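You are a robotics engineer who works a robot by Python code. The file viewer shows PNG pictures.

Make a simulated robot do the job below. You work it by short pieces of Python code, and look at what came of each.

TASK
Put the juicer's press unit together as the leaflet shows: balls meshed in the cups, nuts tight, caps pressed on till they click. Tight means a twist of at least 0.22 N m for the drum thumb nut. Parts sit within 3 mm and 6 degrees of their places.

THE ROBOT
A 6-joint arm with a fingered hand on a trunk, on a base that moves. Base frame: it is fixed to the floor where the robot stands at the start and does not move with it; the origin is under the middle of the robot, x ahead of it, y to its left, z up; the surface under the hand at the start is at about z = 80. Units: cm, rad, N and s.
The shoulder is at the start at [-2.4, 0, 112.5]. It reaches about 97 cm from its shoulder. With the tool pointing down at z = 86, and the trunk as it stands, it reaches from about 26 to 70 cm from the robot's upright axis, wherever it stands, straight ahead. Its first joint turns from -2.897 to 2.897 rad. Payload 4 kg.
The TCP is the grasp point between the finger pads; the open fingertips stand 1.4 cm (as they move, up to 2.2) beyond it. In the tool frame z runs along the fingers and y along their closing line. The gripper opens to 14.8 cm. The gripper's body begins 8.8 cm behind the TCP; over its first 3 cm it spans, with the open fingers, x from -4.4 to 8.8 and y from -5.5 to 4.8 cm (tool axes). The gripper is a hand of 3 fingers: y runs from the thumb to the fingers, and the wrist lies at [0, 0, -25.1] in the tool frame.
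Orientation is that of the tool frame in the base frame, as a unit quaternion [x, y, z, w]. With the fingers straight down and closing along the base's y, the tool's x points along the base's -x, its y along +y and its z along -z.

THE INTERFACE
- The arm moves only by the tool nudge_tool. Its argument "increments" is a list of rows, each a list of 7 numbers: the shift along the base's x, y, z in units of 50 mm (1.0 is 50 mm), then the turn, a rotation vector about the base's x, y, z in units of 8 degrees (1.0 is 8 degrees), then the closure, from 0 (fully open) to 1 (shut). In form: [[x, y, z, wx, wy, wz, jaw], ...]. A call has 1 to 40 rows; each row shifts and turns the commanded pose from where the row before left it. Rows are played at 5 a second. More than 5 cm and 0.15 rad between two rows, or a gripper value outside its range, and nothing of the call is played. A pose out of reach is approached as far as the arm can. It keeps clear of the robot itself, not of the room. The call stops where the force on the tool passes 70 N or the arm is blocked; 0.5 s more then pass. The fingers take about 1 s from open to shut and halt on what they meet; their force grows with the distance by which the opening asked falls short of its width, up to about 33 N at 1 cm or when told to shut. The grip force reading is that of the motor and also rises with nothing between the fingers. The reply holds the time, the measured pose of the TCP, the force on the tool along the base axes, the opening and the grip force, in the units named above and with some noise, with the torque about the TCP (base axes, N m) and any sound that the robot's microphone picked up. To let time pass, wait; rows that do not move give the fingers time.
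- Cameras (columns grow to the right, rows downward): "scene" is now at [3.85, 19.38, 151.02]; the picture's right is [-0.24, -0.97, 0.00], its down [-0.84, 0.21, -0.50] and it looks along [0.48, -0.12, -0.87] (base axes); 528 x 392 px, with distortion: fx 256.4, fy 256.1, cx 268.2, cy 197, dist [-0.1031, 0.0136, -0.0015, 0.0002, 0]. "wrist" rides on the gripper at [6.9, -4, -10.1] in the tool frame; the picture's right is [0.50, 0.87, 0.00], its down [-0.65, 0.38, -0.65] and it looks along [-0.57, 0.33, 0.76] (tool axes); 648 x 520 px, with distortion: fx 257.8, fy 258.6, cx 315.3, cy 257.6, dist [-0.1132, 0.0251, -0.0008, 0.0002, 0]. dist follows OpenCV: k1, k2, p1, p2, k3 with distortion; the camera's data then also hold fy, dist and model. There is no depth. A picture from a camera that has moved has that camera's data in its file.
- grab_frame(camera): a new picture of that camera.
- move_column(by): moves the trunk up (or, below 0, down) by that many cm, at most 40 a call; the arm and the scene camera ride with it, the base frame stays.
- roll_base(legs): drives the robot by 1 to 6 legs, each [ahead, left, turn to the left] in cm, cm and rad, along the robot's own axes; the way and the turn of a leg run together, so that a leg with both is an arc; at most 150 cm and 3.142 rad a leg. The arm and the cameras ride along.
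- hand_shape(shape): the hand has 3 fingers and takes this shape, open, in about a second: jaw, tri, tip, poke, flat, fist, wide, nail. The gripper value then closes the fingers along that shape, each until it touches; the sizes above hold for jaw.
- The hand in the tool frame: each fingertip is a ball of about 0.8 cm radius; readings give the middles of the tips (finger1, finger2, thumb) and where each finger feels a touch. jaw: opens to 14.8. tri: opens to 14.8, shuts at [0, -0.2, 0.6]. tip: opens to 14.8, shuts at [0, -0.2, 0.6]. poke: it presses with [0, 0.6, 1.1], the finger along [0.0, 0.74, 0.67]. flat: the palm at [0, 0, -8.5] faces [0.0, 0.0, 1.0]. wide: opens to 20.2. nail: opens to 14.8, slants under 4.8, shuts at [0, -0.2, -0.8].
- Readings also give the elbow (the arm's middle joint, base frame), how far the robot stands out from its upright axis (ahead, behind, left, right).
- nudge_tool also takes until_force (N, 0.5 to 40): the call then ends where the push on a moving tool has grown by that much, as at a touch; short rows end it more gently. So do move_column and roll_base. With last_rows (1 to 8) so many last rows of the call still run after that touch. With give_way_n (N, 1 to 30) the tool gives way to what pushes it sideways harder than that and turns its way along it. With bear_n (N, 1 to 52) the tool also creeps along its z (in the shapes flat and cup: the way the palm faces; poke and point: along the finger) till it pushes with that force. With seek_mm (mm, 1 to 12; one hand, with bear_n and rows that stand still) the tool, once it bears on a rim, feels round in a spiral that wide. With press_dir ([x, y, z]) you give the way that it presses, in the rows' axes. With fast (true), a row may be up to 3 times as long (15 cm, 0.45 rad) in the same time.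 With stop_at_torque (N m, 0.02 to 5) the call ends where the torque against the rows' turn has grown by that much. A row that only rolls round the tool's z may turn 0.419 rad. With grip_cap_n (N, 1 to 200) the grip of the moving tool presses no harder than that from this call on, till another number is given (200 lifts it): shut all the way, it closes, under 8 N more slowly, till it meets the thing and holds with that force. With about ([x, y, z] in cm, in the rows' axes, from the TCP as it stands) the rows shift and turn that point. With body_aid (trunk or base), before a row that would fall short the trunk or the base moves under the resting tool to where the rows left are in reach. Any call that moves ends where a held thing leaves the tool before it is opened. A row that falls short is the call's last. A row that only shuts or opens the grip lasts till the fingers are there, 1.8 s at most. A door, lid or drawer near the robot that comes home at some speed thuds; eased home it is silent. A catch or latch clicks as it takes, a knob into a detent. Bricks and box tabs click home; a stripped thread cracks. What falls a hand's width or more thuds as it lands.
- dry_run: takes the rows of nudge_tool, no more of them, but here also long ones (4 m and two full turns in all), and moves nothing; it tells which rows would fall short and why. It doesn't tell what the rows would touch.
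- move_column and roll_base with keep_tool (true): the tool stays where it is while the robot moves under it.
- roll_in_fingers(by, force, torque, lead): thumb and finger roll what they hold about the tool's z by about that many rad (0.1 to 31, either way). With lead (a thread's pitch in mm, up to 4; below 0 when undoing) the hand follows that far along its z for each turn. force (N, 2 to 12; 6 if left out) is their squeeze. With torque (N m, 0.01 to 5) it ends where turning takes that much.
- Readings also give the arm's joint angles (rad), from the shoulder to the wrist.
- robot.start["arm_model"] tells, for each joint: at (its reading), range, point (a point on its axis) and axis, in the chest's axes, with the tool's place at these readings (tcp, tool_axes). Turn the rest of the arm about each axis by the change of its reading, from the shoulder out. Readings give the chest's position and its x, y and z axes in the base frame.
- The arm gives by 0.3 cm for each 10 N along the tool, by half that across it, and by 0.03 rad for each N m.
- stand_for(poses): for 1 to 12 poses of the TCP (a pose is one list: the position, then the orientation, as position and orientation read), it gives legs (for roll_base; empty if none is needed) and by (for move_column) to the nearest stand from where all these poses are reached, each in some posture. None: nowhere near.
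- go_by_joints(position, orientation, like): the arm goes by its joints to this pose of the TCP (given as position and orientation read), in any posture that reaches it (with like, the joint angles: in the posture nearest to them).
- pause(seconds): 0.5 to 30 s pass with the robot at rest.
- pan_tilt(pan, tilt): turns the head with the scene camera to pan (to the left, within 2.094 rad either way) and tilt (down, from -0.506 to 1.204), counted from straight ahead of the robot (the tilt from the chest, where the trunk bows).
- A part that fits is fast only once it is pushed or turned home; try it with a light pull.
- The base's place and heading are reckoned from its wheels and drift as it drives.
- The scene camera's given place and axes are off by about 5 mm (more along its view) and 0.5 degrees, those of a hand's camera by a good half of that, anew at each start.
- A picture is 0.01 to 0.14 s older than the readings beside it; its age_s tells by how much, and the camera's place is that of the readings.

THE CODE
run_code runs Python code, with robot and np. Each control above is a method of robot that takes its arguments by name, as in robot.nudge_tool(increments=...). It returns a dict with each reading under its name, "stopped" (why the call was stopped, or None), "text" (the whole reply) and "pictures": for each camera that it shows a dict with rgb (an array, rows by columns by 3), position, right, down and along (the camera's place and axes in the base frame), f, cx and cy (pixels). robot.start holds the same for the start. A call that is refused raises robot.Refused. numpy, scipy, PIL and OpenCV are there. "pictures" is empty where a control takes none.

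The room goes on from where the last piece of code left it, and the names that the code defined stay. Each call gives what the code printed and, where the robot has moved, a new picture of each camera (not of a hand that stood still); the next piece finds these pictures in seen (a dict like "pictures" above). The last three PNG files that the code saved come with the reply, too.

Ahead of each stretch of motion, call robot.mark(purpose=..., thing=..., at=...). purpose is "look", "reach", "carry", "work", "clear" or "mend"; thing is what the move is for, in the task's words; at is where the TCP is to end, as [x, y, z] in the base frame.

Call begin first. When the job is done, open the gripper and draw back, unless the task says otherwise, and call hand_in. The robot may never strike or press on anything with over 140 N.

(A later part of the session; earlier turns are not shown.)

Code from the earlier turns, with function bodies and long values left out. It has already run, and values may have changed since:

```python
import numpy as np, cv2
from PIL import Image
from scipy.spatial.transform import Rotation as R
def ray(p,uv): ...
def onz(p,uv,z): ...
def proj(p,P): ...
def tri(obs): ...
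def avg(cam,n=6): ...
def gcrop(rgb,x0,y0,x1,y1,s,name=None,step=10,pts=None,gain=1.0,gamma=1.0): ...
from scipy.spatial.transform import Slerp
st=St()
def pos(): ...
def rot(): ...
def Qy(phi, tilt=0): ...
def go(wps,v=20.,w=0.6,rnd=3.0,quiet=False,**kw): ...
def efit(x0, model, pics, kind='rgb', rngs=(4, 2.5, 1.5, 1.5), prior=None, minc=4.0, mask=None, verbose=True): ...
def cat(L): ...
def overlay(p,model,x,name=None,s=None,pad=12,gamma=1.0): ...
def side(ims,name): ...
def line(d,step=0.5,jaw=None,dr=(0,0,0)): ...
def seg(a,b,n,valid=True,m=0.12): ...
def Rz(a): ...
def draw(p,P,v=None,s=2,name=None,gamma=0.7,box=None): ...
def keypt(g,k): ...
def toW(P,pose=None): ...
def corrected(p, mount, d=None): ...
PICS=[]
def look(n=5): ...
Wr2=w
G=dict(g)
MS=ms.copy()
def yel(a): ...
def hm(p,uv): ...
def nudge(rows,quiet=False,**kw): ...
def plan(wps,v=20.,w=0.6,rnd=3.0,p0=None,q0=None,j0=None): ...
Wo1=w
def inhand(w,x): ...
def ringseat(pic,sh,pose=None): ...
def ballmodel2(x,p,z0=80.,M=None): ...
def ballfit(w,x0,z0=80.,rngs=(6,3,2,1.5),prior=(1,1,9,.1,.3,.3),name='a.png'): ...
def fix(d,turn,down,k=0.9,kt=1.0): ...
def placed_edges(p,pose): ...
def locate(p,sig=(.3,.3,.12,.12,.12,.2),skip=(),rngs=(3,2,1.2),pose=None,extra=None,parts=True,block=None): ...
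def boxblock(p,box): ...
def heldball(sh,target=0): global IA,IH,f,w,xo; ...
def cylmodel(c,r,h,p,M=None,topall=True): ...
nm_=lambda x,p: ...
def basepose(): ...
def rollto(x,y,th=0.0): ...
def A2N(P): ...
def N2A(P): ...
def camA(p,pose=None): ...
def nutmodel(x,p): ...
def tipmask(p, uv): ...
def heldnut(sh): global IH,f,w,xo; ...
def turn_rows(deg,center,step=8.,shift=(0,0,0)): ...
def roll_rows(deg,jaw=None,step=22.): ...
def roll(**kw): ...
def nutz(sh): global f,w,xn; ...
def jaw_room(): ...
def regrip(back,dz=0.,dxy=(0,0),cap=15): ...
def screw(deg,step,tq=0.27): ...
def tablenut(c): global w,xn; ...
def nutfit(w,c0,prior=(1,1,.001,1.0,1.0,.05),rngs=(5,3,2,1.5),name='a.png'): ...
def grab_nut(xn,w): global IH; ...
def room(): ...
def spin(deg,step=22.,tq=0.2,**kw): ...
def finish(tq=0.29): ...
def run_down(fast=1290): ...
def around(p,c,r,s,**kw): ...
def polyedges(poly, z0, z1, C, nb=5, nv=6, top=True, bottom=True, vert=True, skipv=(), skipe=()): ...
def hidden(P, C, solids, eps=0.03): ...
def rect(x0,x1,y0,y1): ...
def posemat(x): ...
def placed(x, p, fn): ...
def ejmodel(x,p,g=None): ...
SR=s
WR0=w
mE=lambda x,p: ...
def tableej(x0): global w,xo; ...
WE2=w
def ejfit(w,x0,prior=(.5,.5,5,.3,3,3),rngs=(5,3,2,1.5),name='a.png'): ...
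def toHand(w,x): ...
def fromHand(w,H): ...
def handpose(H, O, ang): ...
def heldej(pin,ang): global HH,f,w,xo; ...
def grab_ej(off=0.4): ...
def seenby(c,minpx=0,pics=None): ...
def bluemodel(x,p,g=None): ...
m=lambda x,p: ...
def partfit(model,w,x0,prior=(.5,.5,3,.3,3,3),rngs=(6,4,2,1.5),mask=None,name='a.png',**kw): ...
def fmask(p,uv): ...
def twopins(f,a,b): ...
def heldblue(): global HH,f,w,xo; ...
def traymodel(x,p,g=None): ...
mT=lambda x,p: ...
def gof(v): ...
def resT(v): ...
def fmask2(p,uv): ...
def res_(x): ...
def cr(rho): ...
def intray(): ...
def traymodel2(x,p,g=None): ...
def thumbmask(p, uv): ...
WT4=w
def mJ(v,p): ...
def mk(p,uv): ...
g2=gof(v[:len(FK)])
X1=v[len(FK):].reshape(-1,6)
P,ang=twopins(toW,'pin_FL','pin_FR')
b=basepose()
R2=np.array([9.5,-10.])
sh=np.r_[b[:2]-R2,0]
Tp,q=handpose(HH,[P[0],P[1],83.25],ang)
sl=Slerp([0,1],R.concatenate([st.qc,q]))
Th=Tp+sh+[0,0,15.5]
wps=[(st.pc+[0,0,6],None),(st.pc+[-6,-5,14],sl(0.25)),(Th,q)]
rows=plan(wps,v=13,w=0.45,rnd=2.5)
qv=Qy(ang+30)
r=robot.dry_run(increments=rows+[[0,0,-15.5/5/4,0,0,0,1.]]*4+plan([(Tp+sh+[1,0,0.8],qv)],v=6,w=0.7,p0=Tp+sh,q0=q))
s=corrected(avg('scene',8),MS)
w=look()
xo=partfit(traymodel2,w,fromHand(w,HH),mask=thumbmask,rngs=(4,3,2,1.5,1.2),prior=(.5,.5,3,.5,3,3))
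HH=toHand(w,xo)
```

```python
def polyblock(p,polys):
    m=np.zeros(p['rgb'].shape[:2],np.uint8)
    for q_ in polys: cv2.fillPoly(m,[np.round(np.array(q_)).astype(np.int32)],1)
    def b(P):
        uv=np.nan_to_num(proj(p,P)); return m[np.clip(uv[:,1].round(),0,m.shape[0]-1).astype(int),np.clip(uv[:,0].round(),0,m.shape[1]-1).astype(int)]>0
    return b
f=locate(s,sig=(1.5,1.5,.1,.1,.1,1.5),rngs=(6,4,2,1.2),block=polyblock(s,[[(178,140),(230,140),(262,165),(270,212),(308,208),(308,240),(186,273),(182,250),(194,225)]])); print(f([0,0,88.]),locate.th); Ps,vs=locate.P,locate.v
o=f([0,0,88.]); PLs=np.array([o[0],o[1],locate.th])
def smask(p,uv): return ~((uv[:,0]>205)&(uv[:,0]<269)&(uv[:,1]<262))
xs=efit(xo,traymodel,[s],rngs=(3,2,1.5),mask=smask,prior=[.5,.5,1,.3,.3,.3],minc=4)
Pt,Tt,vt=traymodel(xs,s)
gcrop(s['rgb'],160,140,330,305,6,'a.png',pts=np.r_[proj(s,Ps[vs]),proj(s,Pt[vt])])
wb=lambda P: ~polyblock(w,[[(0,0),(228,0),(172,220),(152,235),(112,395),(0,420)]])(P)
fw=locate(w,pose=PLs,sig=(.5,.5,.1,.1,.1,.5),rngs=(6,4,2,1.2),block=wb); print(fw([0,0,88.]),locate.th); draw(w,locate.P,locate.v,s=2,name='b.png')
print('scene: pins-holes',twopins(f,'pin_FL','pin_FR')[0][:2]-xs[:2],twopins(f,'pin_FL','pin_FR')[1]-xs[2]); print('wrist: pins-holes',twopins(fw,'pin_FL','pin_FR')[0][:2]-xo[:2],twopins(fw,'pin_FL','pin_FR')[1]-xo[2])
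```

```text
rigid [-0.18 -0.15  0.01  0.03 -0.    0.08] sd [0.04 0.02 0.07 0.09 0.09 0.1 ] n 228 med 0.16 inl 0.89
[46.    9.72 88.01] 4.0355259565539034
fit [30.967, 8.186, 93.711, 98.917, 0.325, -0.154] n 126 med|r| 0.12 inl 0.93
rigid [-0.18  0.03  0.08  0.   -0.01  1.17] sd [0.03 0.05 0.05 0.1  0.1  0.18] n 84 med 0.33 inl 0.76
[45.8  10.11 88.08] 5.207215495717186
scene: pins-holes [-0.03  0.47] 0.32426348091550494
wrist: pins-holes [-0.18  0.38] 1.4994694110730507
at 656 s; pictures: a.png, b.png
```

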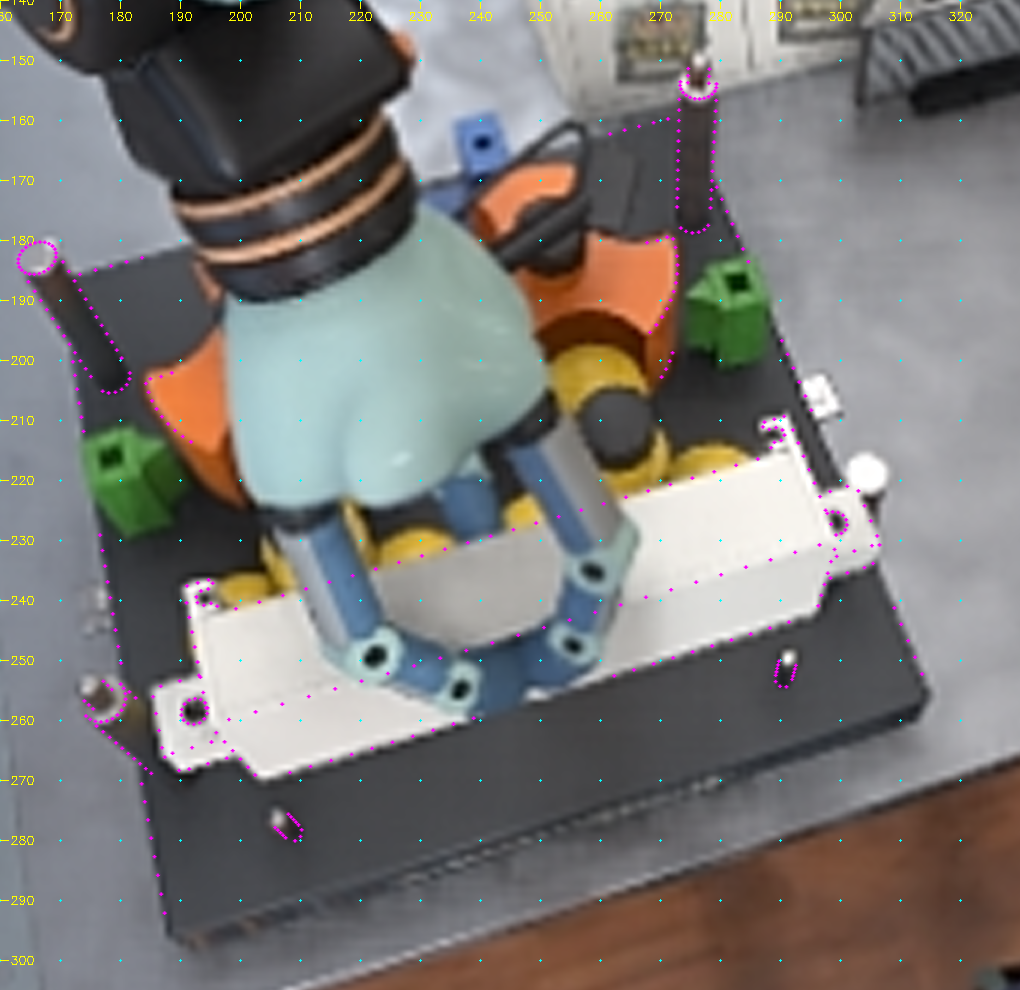

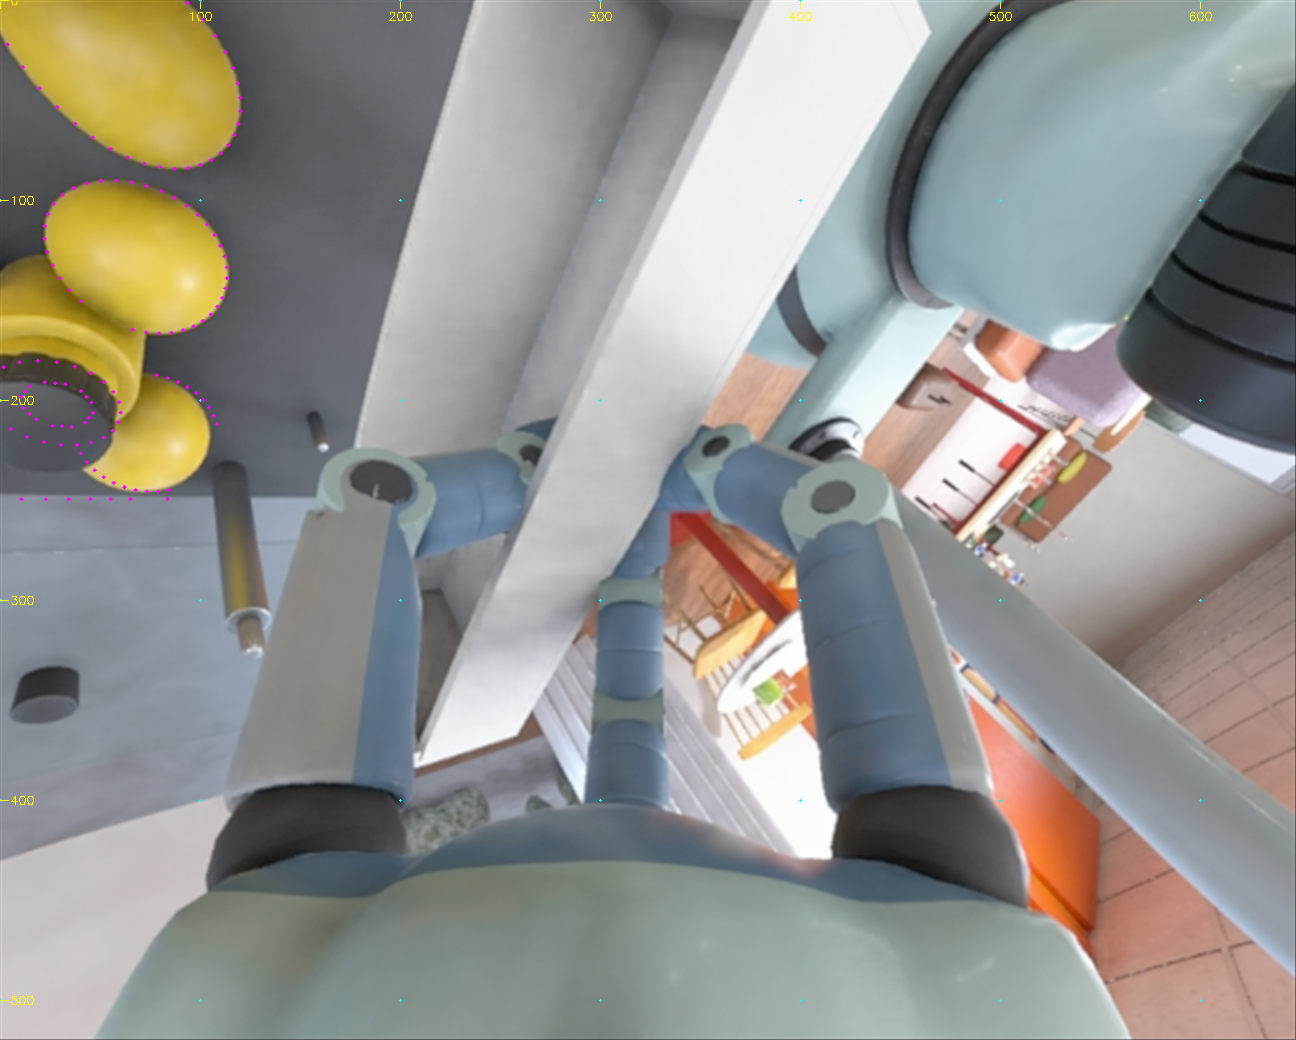

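```python
PL=PLs.copy()
def toP(P): return (np.asarray(P,float)-[PL[0],PL[1],0])@Rz(np.radians(PL[2]))
P,ang=twopins(toW,'pin_FL','pin_FR'); Tp,q=handpose(HH,[P[0],P[1],83.25],ang)
print('camera',toP(Tp+q.apply([6.9,-4,-10.1])).round(1),'palm edge',[toP(Tp+q.apply([5.5*np.sin(a),-5.5*np.cos(a),-8.5])).round(1).tolist() for a in (-1,0,1)],'knuckle',toP(Tp+q.apply([0,-5.5,-4])).round(1))
def handblock(s,w):
    pts=[w['tcp']+w['q'].apply([r*np.cos(a),r*np.sin(a),-h]) for r,h in ((3,-1),(7,4),(7,10),(5.5,30)) for a in np.arange(12)*np.pi/6]+[w['position']+[1,-1.5,0],w['position']+[5,-2,5]]
    return cv2.convexHull(proj(s,np.array(pts)).astype(np.float32))[:,0]
def heldtray():
    global w,s,f,xo,xs,HH
    w=look(); xo=partfit(traymodel2,w,fromHand(w,HH),mask=thumbmask,rngs=(4,3,2,1.5,1.2),prior=(.5,.5,3,.5,3,3),name=None); HH=toHand(w,xo)
    s=corrected(avg('scene',10),MS); M,O=posemat(xo)
    box=np.array([[a*10.1,b*2.4,c] for a in (1,-1) for b in (1,-1) for c in (0,7)]+[[a*12.7,b*1.3,c] for a in (1,-1) for b in (1,-1) for c in (0,2.2)])@M.T+O
    hb=handblock(s,w); f=locate(s,sig=(.2,.2,.07,.08,.08,.2),rngs=(2,1.5,1.2),block=polyblock(s,[hb,cv2.convexHull(proj(s,box).astype(np.float32))[:,0]])); Ps,vs=locate.P,locate.v
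    hb2=cv2.convexHull(proj(s,np.array([w['tcp']+w['q'].apply([r*np.cos(a),r*np.sin(a),-h]) for r,h in ((2.5,-1),(6.5,4),(6,10)) for a in np.arange(12)*np.pi/6])).astype(np.float32))[:,0]
    sm=lambda p,uv: np.array([cv2.pointPolygonTest(hb2,(float(a),float(b)),False)<0 for a,b in np.nan_to_num(uv)])
    xs=efit(xo,traymodel,[s],rngs=(2,1.5,1.2),mask=sm,prior=[.5,.5,1,.1,.2,.2],minc=4); Pt,Tt,vt=traymodel(xs,s); vt=vt&sm(s,proj(s,Pt))
    gcrop(s['rgb'],165,190,325,305,8,'a.png',pts=np.r_[proj(s,Ps[vs]),proj(s,Pt[vt])])
    P,ang=twopins(f,'pin_FL','pin_FR'); d=P-np.r_[xs[:2],xs[3]]; turn=ang-xs[2]
    print('pins-holes',d[:2],'turn %.2f'%turn,'bottom z %.2f / wrist %.2f'%(xs[3],xo[3]),'tilt',xo[4:],xs[4:]); return d,turn
d=P-np.r_[xs[:2],xs[3]]; om=np.array([-0.25,0.2,0.32]); r_=np.r_[xo[:2],xo[3]]-w['tcp']; dd=np.cross(np.radians(om),r_)
T=st.pc+[d[0]-dd[0],d[1]-dd[1],87.0-xo[3]]; qn=R.from_rotvec(np.radians(om))*st.qc
go([(np.r_[T[:2],100],qn),(T,qn)],v=9,rnd=1.5); d,turn=heldtray()
```

```text
camera [-8.3 -5.1 96.7] palm edge [[-10.4, 6.1, 94.1], [-8.1, 1.4, 93.5], [-10.1, -3.0, 95.6]] knuckle [-10.5   0.7  89.8]
t 658.3 p [28.56, 8.94, 92.99] phi 120.2 zax [-29.99 -11.05] F [-0.3, 0.0, -3.0] T [-0.02, 0.04, 0.0] w 1.86 gf 14.0
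   | touch: [-, [-2.2, 0.66, -1.23], [-0.01, -0.81, 0.61]]
   | stops so far: 1
   err [-0.11 -0.16 -0.12]
fit [30.808, 8.698, 94.161, 86.869, 0.16, 0.004] n 91 med|r| 0.13 inl 0.97
rigid [-0.05  0.04 -0.01  0.01 -0.01 -0.06] sd [0.03 0.02 0.05 0.07 0.08 0.08] n 317 med 0.18 inl 0.92
fit [30.922, 8.631, 94.144, 86.989, 0.067, 0.245] n 132 med|r| 0.15 inl 0.94
pins-holes [-0.03  0.08] turn -0.17 bottom z 86.99 / wrist 86.87 tilt [0.16 0.  ] [0.07 0.24]
at 658 s; pictures: scene, wrist, a.png
```

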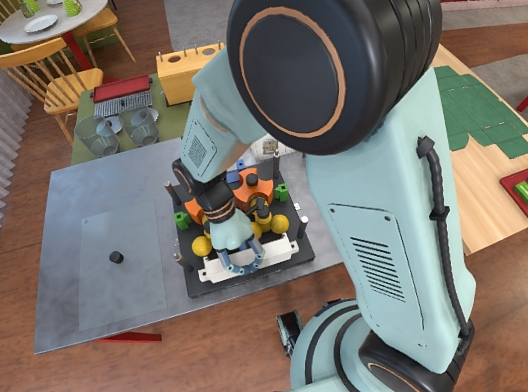

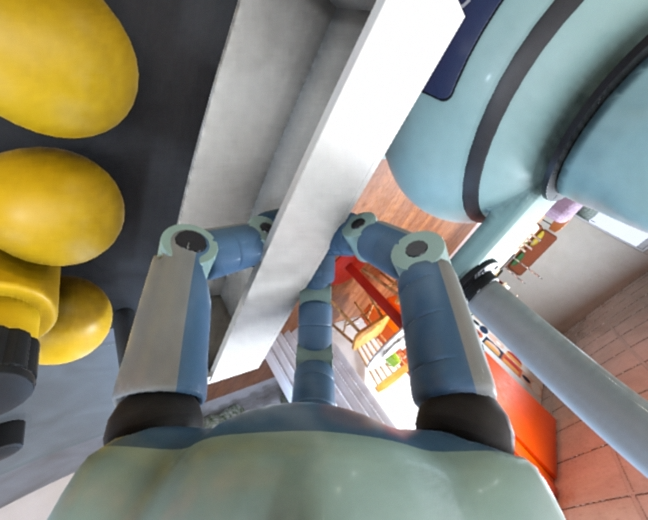

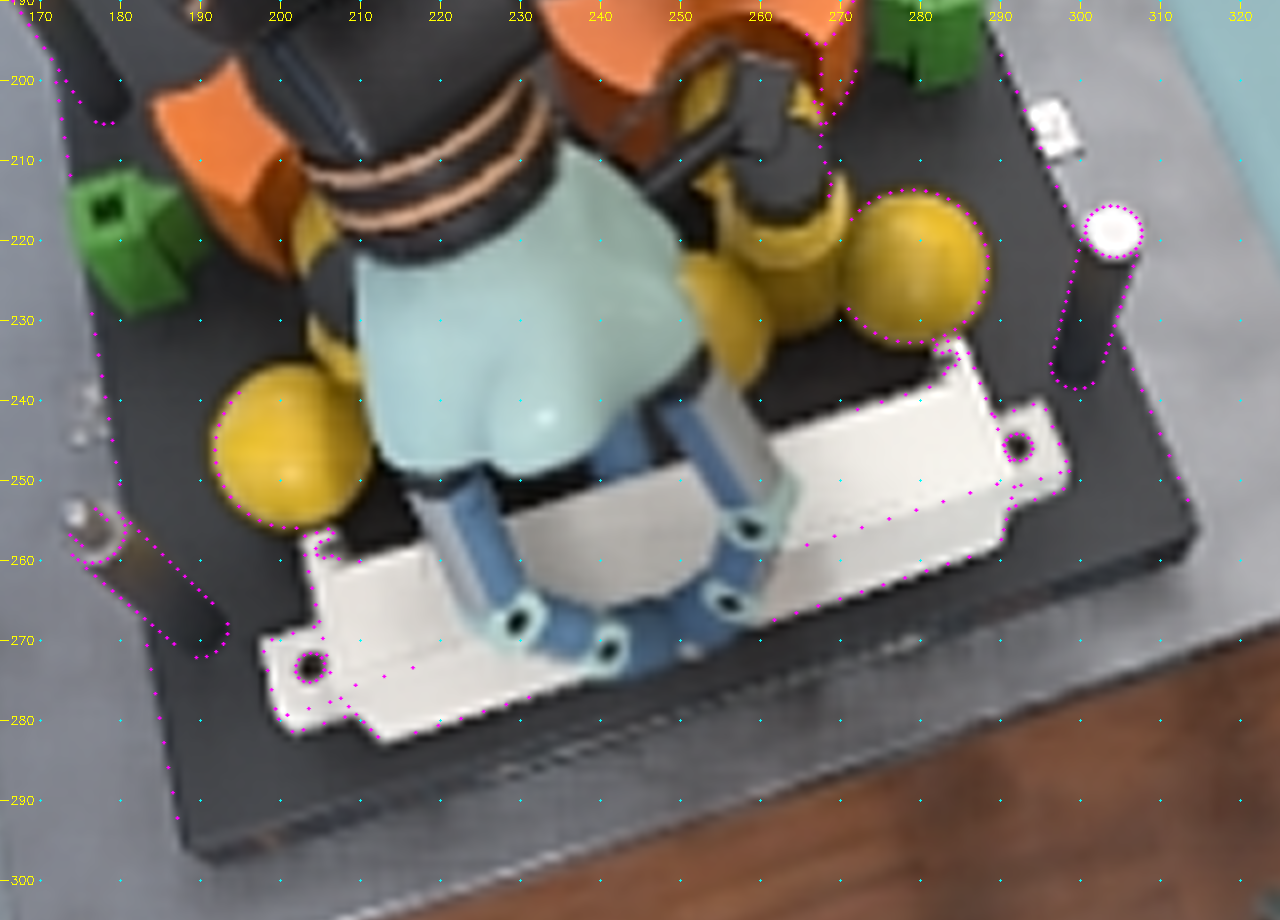

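```python
print([ (onz(s,uv,86.1)-f(keypt(G,k))).round(2) for uv,k in (([291.3,249.7],'pin_FR'),([206.3,276.3],'pin_FL'))])
robot.mark(purpose='carry',thing='white tray down its pins',at=(st.pc+[0,0,-3.7]).tolist())
nudge(line([-0.03,0.07,-0.5],0.3,dr=(0,0,-0.15))+line([0,0,-1.0],0.2),until_force=5); d,turn=heldtray()
```

```text
[array([ 0.04, -0.06, -0.03]), array([-0.02, -0.05, -0.04])]
t 660.0 p [28.62, 9.07, 91.54] phi 119.7 zax [-30.13 -10.68] F [-1.1, 0.4, -1.6] T [0.04, 0.07, 0.01] w 1.86 gf 14.0
   | touch: [-, [-0.31, 0.22, -0.07], [0.01, -0.89, 0.59]]
   | stops so far: 1
   err [-0.02 -0.1  -0.07]
fit [30.84, 8.842, 93.869, 85.414, 0.402, 0.264] n 95 med|r| 0.14 inl 0.93
rigid [-0.03  0.04 -0.01  0.01 -0.01 -0.06] sd [0.03 0.02 0.05 0.07 0.07 0.08] n 337 med 0.19 inl 0.92
fit [30.892, 8.747, 93.988, 85.583, 0.328, 0.705] n 134 med|r| 0.15 inl 0.95
pins-holes [ 0.02 -0.03] turn -0.01 bottom z 85.58 / wrist 85.41 tilt [0.4  0.26] [0.33 0.7 ]
at 660 s; pictures: scene, wrist, a.png
```

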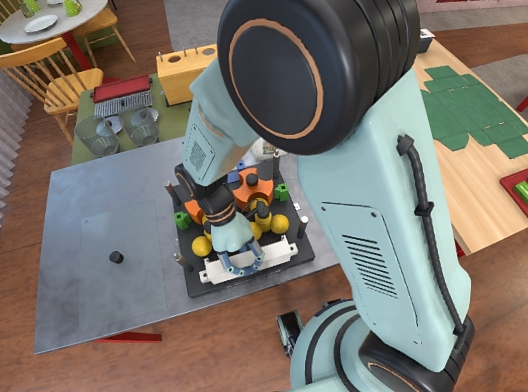

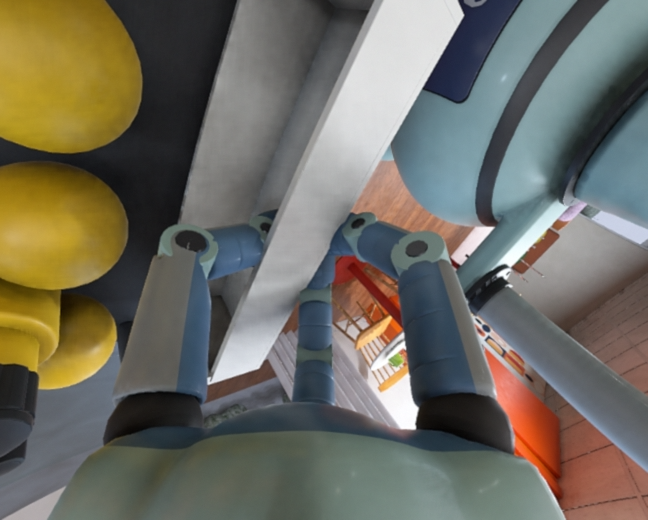

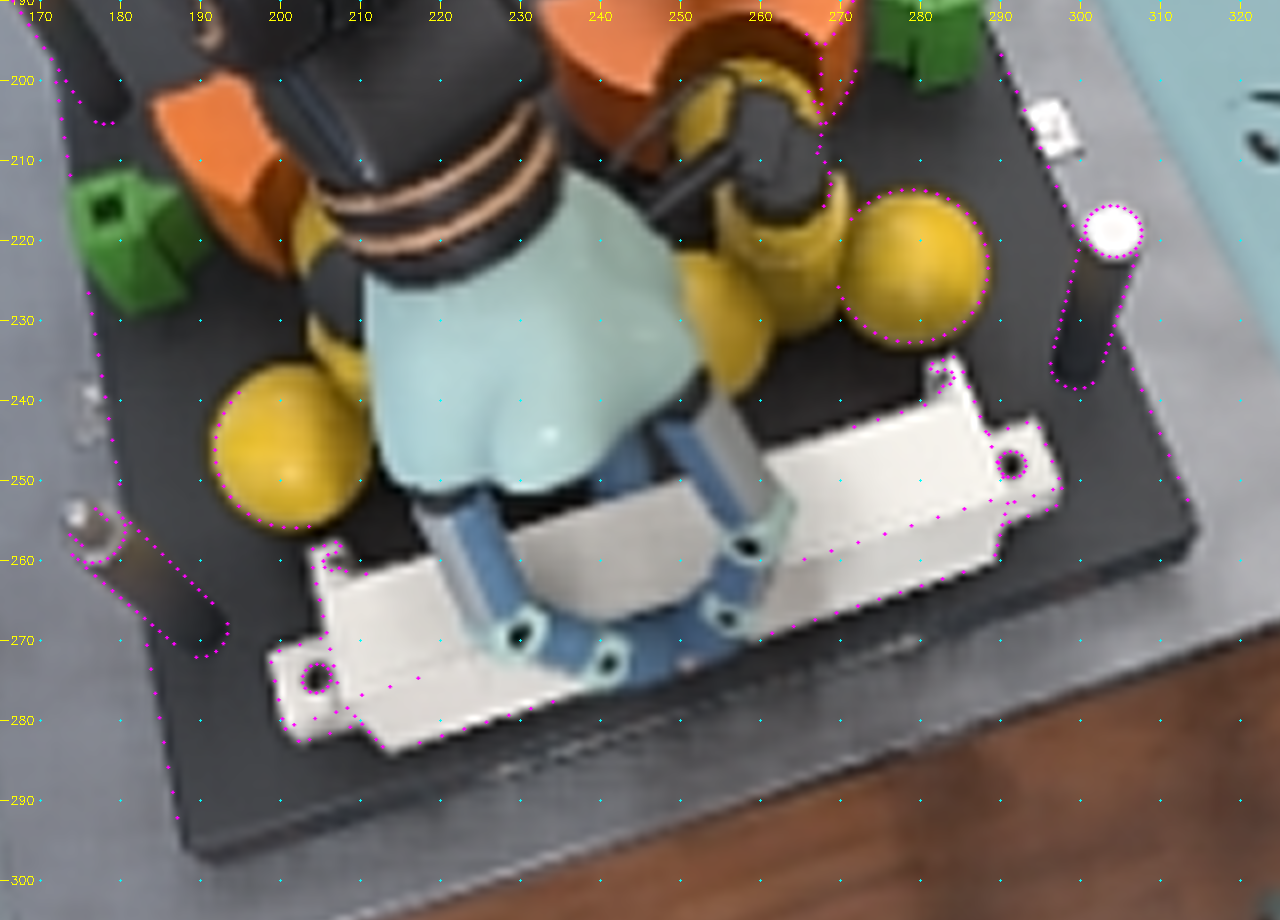

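```python
nudge(line([0,0,-1.8],0.3,dr=(-0.2,-0.2,0))+line([0,0,-0.9],0.15),until_force=6); d,turn=heldtray(); intray()
```

```text
t 662.8 p [28.64, 9.21, 89.49] phi 119.7 zax [-29.69 -10.84] F [0.8, 0.8, 0.8] T [-0.01, 0.03, 0.06] w 1.77 gf 14.3
   | touch: [-, [-0.27, 0.29, 0.02], [-0.04, -0.84, 0.67]]
   | stops so far: 1
   | stopped in row 11: the force on the tool changed by as much as was asked; the commanded pose now lies on the row's line, as far along as the tool got
   err [-0.    0.04  0.  ]
fit [30.844, 8.939, 93.806, 83.416, 0.141, -0.203] n 100 med|r| 0.17 inl 0.91
rigid [-0.03  0.04 -0.    0.01 -0.02 -0.07] sd [0.03 0.02 0.05 0.07 0.07 0.08] n 342 med 0.20 inl 0.89
fit [30.884, 8.757, 94.014, 83.467, 0.086, 0.069] n 129 med|r| 0.14 inl 0.95
pins-holes [ 0.02 -0.04] turn -0.05 bottom z 83.47 / wrist 83.42 tilt [ 0.14 -0.2 ] [0.09 0.07]
tcp [0.43 2.16 6.08] tips [[-0.13, 2.77, 6.34], [1.04, 2.79, 6.06], [0.28, 1.26, 5.16]]
touch [None, [0.71, 2.42, 6.17], [0.31, 1.81, 5.07]] lowest [83.4 83.4 83.4 83.4 83.4 83.4 83.4 83.4 83.9]
at 663 s; pictures: scene, wrist, a.png
```

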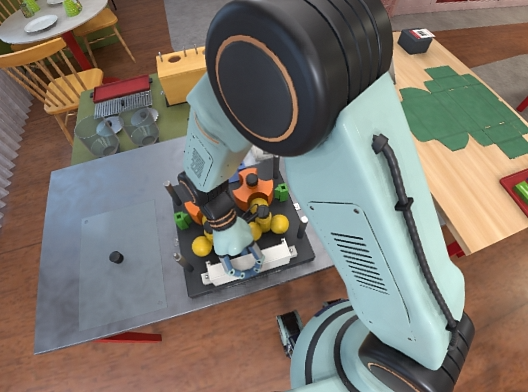

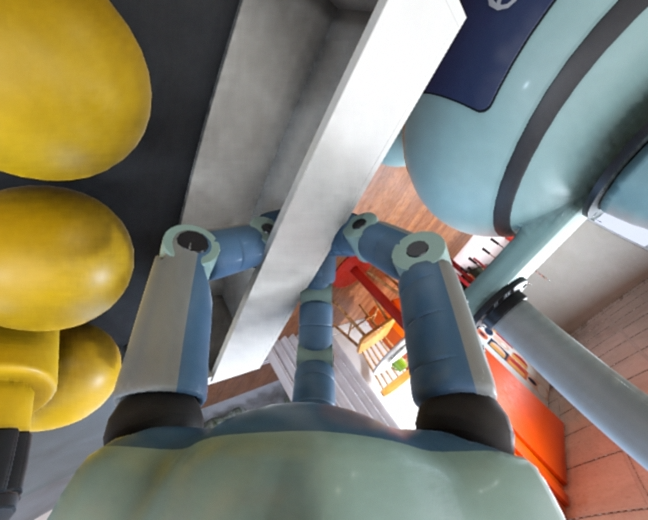

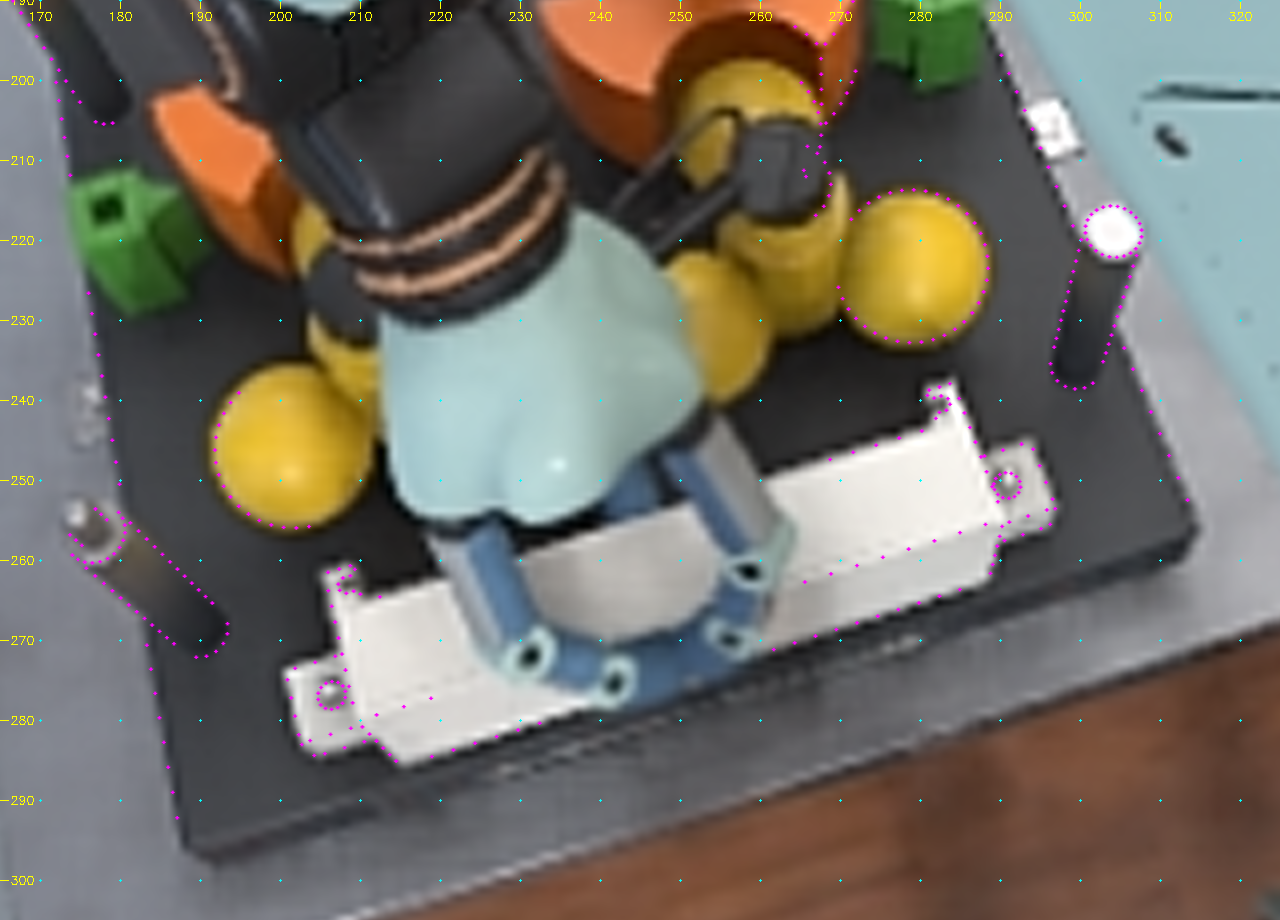

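```python
def toolpt(uv,x0):
    d=w['q'].inv().apply(ray(w,uv)[0]); C=w['q'].inv().apply(w['position']-w['tcp']); t=(x0-C[0])/d[0]; return C+t*d
TH=[]
for rho,zt,a,b in ((1.26,0.24,(267,228),(190,240)),(2.1,0.52,(255,220),(178,237)),(3.5,0.55,(227,209),(146,233)),(5.1,0.6,(198,199),(121,232))):
    A,B=toolpt(a,0.8),toolpt(b,1.05); TH.append([rho,zt,-A[1],A[2],-B[1],B[2]])
TH=np.array(TH); print(TH)
def fingers(p,q,rho):
    # capsules of the three fingers: list of (point, radius), base frame
    v=[np.interp(rho,TH[:,0],TH[:,k]) for k in range(6)]; v[0]=rho; out=[]
    for a in (-90,30,150):
        u=np.array([np.cos(np.radians(a)),np.sin(np.radians(a)),0]); J=[u*v[0]+[0,0,v[1]],u*v[2]+[0,0,v[3]],u*v[4]+[0,0,v[5]],u*3.8+[0,0,-9.]]; Rr=[0.75,0.85,1.15,1.2]
        S=[(J[i]+(J[i+1]-J[i])*t,Rr[i]+(Rr[i+1]-Rr[i])*t) for i in range(3) for t in np.linspace(0,1,7)]
        out.append((p+q.apply(np.array([s_[0] for s_ in S])),np.array([s_[1] for s_ in S])))
    return out
def boxdist(P,lo,hi): return np.linalg.norm(np.maximum(np.maximum(lo-P,P-hi),0),axis=1)
Mt,Ot=posemat(np.r_[xo[:4],0,0])
def clear_(p,q,rho):
    r=[]
    for P,Rr in fingers(p,q,rho):
        L=(P-Ot)@Mt
        r.append([(boxdist(L,np.array([-10,-1.11,6.56]),np.array([10,2.3,6.89]))-Rr).min(),(boxdist(L,np.array([-10,1.97,0]),np.array([10,2.3,6.89]))-Rr).min(),min((np.linalg.norm(L-[sx*2.99,-7.8,3.7],axis=1)-2.58-Rr).min() for sx in (1,-1))])
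    return np.array(r)
st.pc=pos(); st.qc=rot(); qv=Qy(xo[2]+30); sl=Slerp([0,1],R.concatenate([st.qc,qv]))
print('now',clear_(st.pc,st.qc,1.26).round(2).tolist())
WP=[([0.43,2.16,6.08],0,2.2),([0.35,1.9,6.2],0.35,3.0),([0.2,1.5,6.5],0.7,3.9),([0.1,1.2,7.0],1,4.6),([0,1.1,9.5],1,4.6)]
for k in range(len(WP)):
    for t in ((0.5,1) if k else (1,)):
        a,b=WP[max(k-1,0)],WP[k]; L=np.array(a[0])*(1-t)+np.array(b[0])*t; c=clear_(Ot+Mt@L,sl(a[1]*(1-t)+b[1]*t),a[2]*(1-t)+b[2]*t); print(k,t,'thumb roof,wall,ball',c[0].round(2),'fingers',c[1:].min(0).round(2))
```

```text
[[ 1.26  0.24  2.66 -1.25  4.93 -3.86]
 [ 2.1   0.52  3.22 -1.08  5.27 -3.93]
 [ 3.5   0.55  4.39 -1.19  6.07 -4.27]
 [ 5.1   0.6   5.51 -1.37  6.61 -4.59]]
now [[-0.2, -0.02, 1.59], [-0.34, -0.34, 7.85], [-0.34, -0.34, 7.67]]
0 1 thumb roof,wall,ball [0.37 0.65 1.23] fingers [0.04 0.04 8.05]
1 0.5 thumb roof,wall,ball [0.36 1.28 1.5 ] fingers [0.19 0.19 8.16]
1 1 thumb roof,wall,ball [0.42 1.93 1.94] fingers [0.32 0.32 8.21]
2 0.5 thumb roof,wall,ball [0.59 2.7  2.42] fingers [0.41 0.41 8.23]
2 1 thumb roof,wall,ball [0.88 3.47 2.72] fingers [0.46 0.46 8.25]
3 0.5 thumb roof,wall,ball [1.13 4.06 2.76] fingers [0.47 0.46 8.3 ]
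3 1 thumb roof,wall,ball [1.54 4.62 2.59] fingers [0.46 0.45 8.33]
4 0.5 thumb roof,wall,ball [1.72 4.73 3.25] fingers [0.64 0.64 8.64]
4 1 thumb roof,wall,ball [2.38 5.08 4.06] fingers [1.56 1.56 9.06]
at 663 s; pictures: none, as the robot has not moved
```

```python
print(seenby([65,-27,85])[:20])
side([gcrop(Wo1['rgb'],180,320,390,420,6)],'a.png')
side([gcrop(PICS[93]['rgb'],0,130,170,280,5),around(s,[65.5,-26,85],40,9)],'b.png')
side([gcrop(Wr2['rgb'],400,180,648,420,3.5),gcrop(WR0['rgb'],480,0,648,150,4)],'c.png')
```

```text
[(4, 22.2, [578.0, 327.0]), (24, 32.7, [279.0, 385.0]), (11, 57.2, [18.0, 316.0]), (58, 57.7, [348.0, 390.0]), (55, 57.8, [348.0, 393.0]), (56, 57.9, [348.0, 392.0]), (57, 57.9, [348.0, 390.0])]
at 663 s; pictures: a.png, b.png, c.png
```

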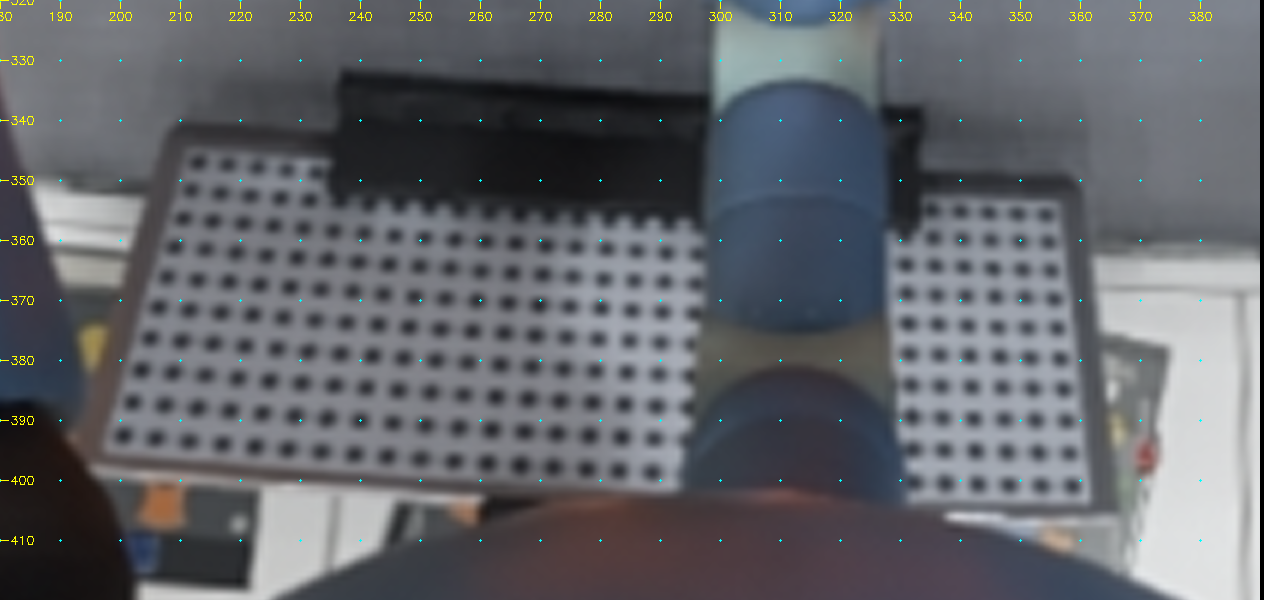

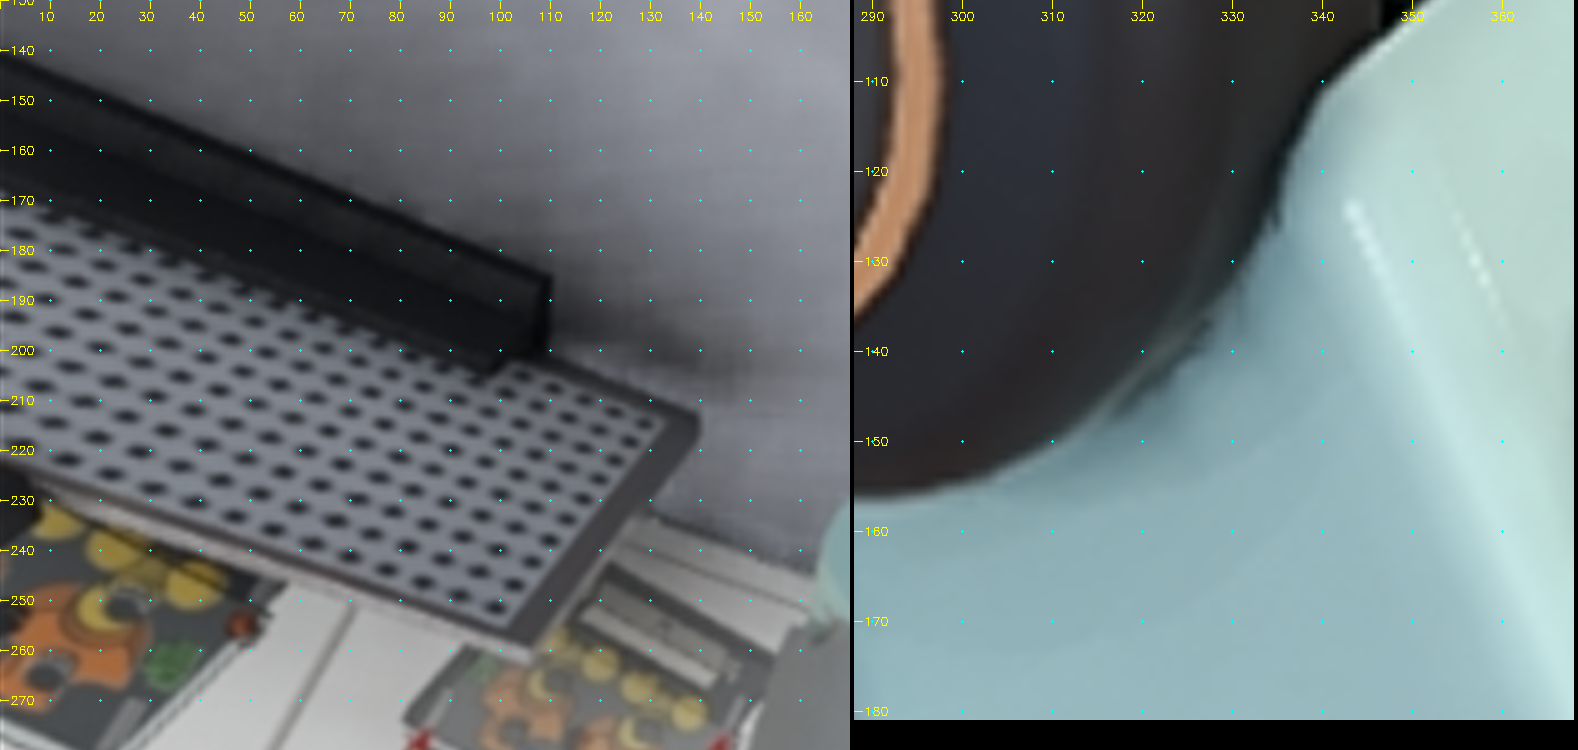

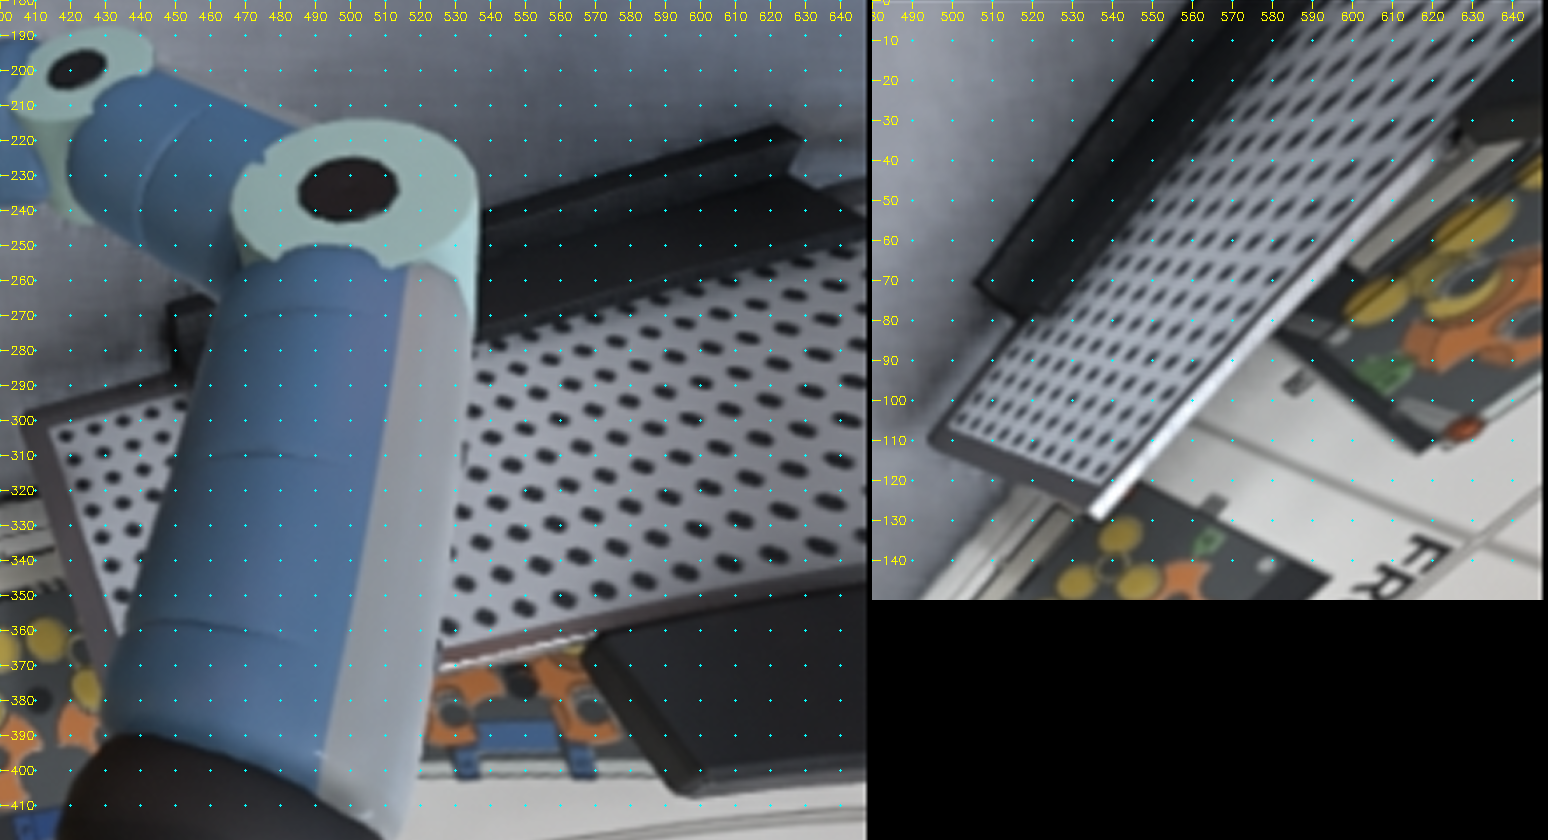

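```python
p93=PICS[93]
side([around(SR,[65.5,-26,85],36,11),gcrop(WE2['rgb'],500,0,648,120,5)],'a.png')
print('right top',tri([(WR0,[535,128.5]),(WE2,[627,101])]),'right bottom',tri([(WR0,[493.5,109]),(WE2,[514,77])]))
print('A frame',tri([(Wo1,[208.5,340.5]),(Wr2,[405,298])]))
for uv in ([208.5,340.5],[360,349]): print(onz(Wo1,uv,80.35))
print(onz(p93,[140,212.5],80.35),onz(WR0,[493.5,109],80.35))
```

```text
right top (array([ 65.56, -35.92,  87.46]), [array([0.06, 0.27]), array([-0.04, -0.68])]) right bottom (array([ 65.44, -35.67,  80.16]), [array([0.51, 0.21]), array([-0.98, -0.37])])
A frame (array([ 65.04, -36.57,  79.9 ]), [array([-0.65, -2.31]), array([2.46, 2.99])])
[ 64.8  -36.33  80.35]
[ 63.49 -17.15  80.35]
[ 64.33 -16.77  80.35] [ 65.25 -35.72  80.35]
at 663 s; pictures: a.png
```

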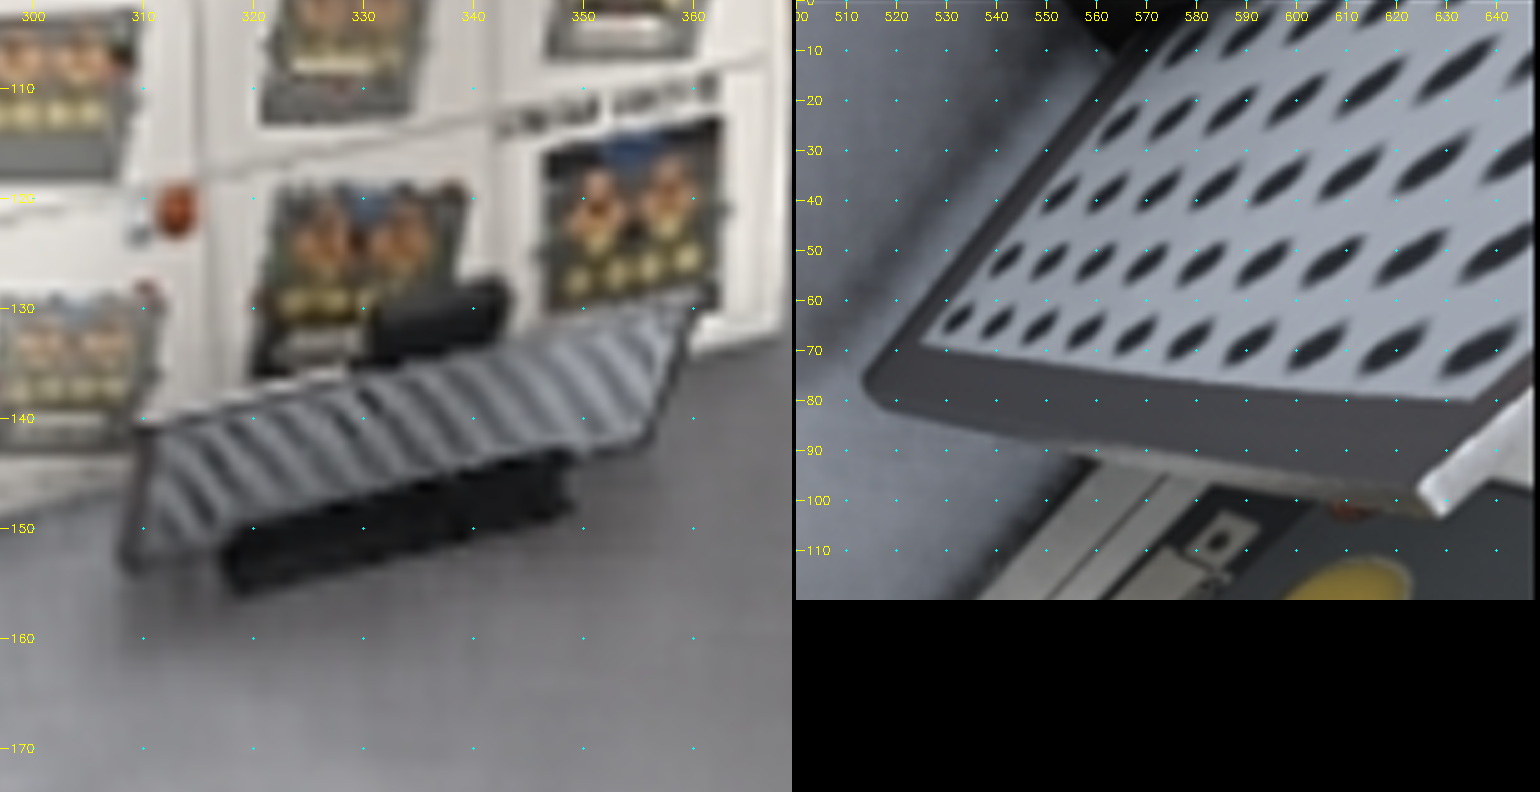

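```python
FG=np.array([9.52,7.1,0.14,2.2,2.4,0.35])  # half length, height, half thickness, tab half width, tab height, tab half thickness
def filtmodel(x,p,g=None,foot=False):
    L_,H_,t_,tw,th,tt=FG if g is None else g
    def fn(C):
        sy=1 if C[1]>0 else -1; S=[(rect(-L_,L_,-t_,t_),0,H_),(rect(-tw,tw,-tt,tt),H_,H_+th)]
        L=[]
        for s in (1,-1):
            L+=[seg([s*(tw+0.3),y*t_,H_],[s*(L_-0.2),y*t_,H_],8,m=0.05) for y in (1,-1)]
            L+=[seg([s*L_,-t_,H_],[s*L_,t_,H_],1,m=0.5),seg([s*L_,(-sy if s*C[0]>L_ else sy)*t_,0.5],[s*L_,(-sy if s*C[0]>L_ else sy)*t_,H_],8,abs(C[1])>1),seg([s*(6.3 if foot else 0.2),sy*t_,0],[s*(L_-0.5),sy*t_,0],5 if foot else 10,abs(C[1])>1,m=0.05)]
        P,T,v=polyedges(rect(-tw,tw,-tt,tt),H_,H_+th,C,5,4); L.append((P,T,v))
        P,T,v=cat(L); return P,T,v&~hidden(P,C,S,0.02)
    return placed(x,p,fn)
def onplane(p,uv,A,n):
    d=ray(p,uv)[0]; return p['position']+d*((A-p['position'])@n)/(d@n)
nF=np.array([np.cos(np.radians(3.3)),np.sin(np.radians(3.3)),0]); 
print([onplane(SR,uv,np.array([64.9,-26.3,0]),nF).round(2) for uv in ([331,130.5],[343.3,127.5],[331,135.5],[342.5,132.5],[309.5,140.5],[360,129])])
print([onplane(Wr2,uv,np.array([63.8,-26.7,0]),nF).round(2) for uv in ([572,361],[598,401],[648,346])])
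ps=[p93,WR0,WE2,SR]
m=lambda v,p: filtmodel(np.r_[v[6:12]+np.r_[v[12+3*[i for i,q_ in enumerate(ps) if q_ is p][0]:][:3][[0,1]],0,v[14+3*[i for i,q_ in enumerate(ps) if q_ is p][0]],0,0]],p,v[:6],foot=True)
v=efit(np.r_[FG,65.05,-26.3,93.3,80.3,0,0,np.zeros(12)],m,ps,rngs=(5,3,2,1.5),mask=hm,prior=[.2,.3,.03,.4,.4,.1,.4,.4,1,.15,.3,2]+[.12]*12,minc=4)
side([overlay(p93,m,v,s=4.5),overlay(WR0,m,v,s=4.5)],'a.png'); side([overlay(WE2,m,v,s=5),overlay(SR,m,v,s=10)],'b.png')
```

```text
[array([ 64.74, -23.57,  90.01]), array([ 65.  , -27.97,  90.15]), array([ 64.77, -24.11,  87.52]), array([ 65.02, -28.31,  87.73]), array([ 64.33, -16.41,  87.47]), array([ 65.4 , -35.03,  87.52])]
[array([ 63.94, -29.18,  87.28]), array([ 63.95, -29.37,  89.29]), array([ 63.74, -25.72,  87.24])]
fit [9.56, 6.985, -0.001, 2.292, 1.918, 0.305, 65.106, -26.307, 93.858, 80.308, -0.289, -0.89, 0.097, -0.017, 0.153, -0.177, -0.071, 0.032, -0.05, 0.002, -0.138, 0.361, 0.103, -0.027] n 165 med|r| 0.25 inl 0.73
at 663 s; pictures: a.png, b.png
```

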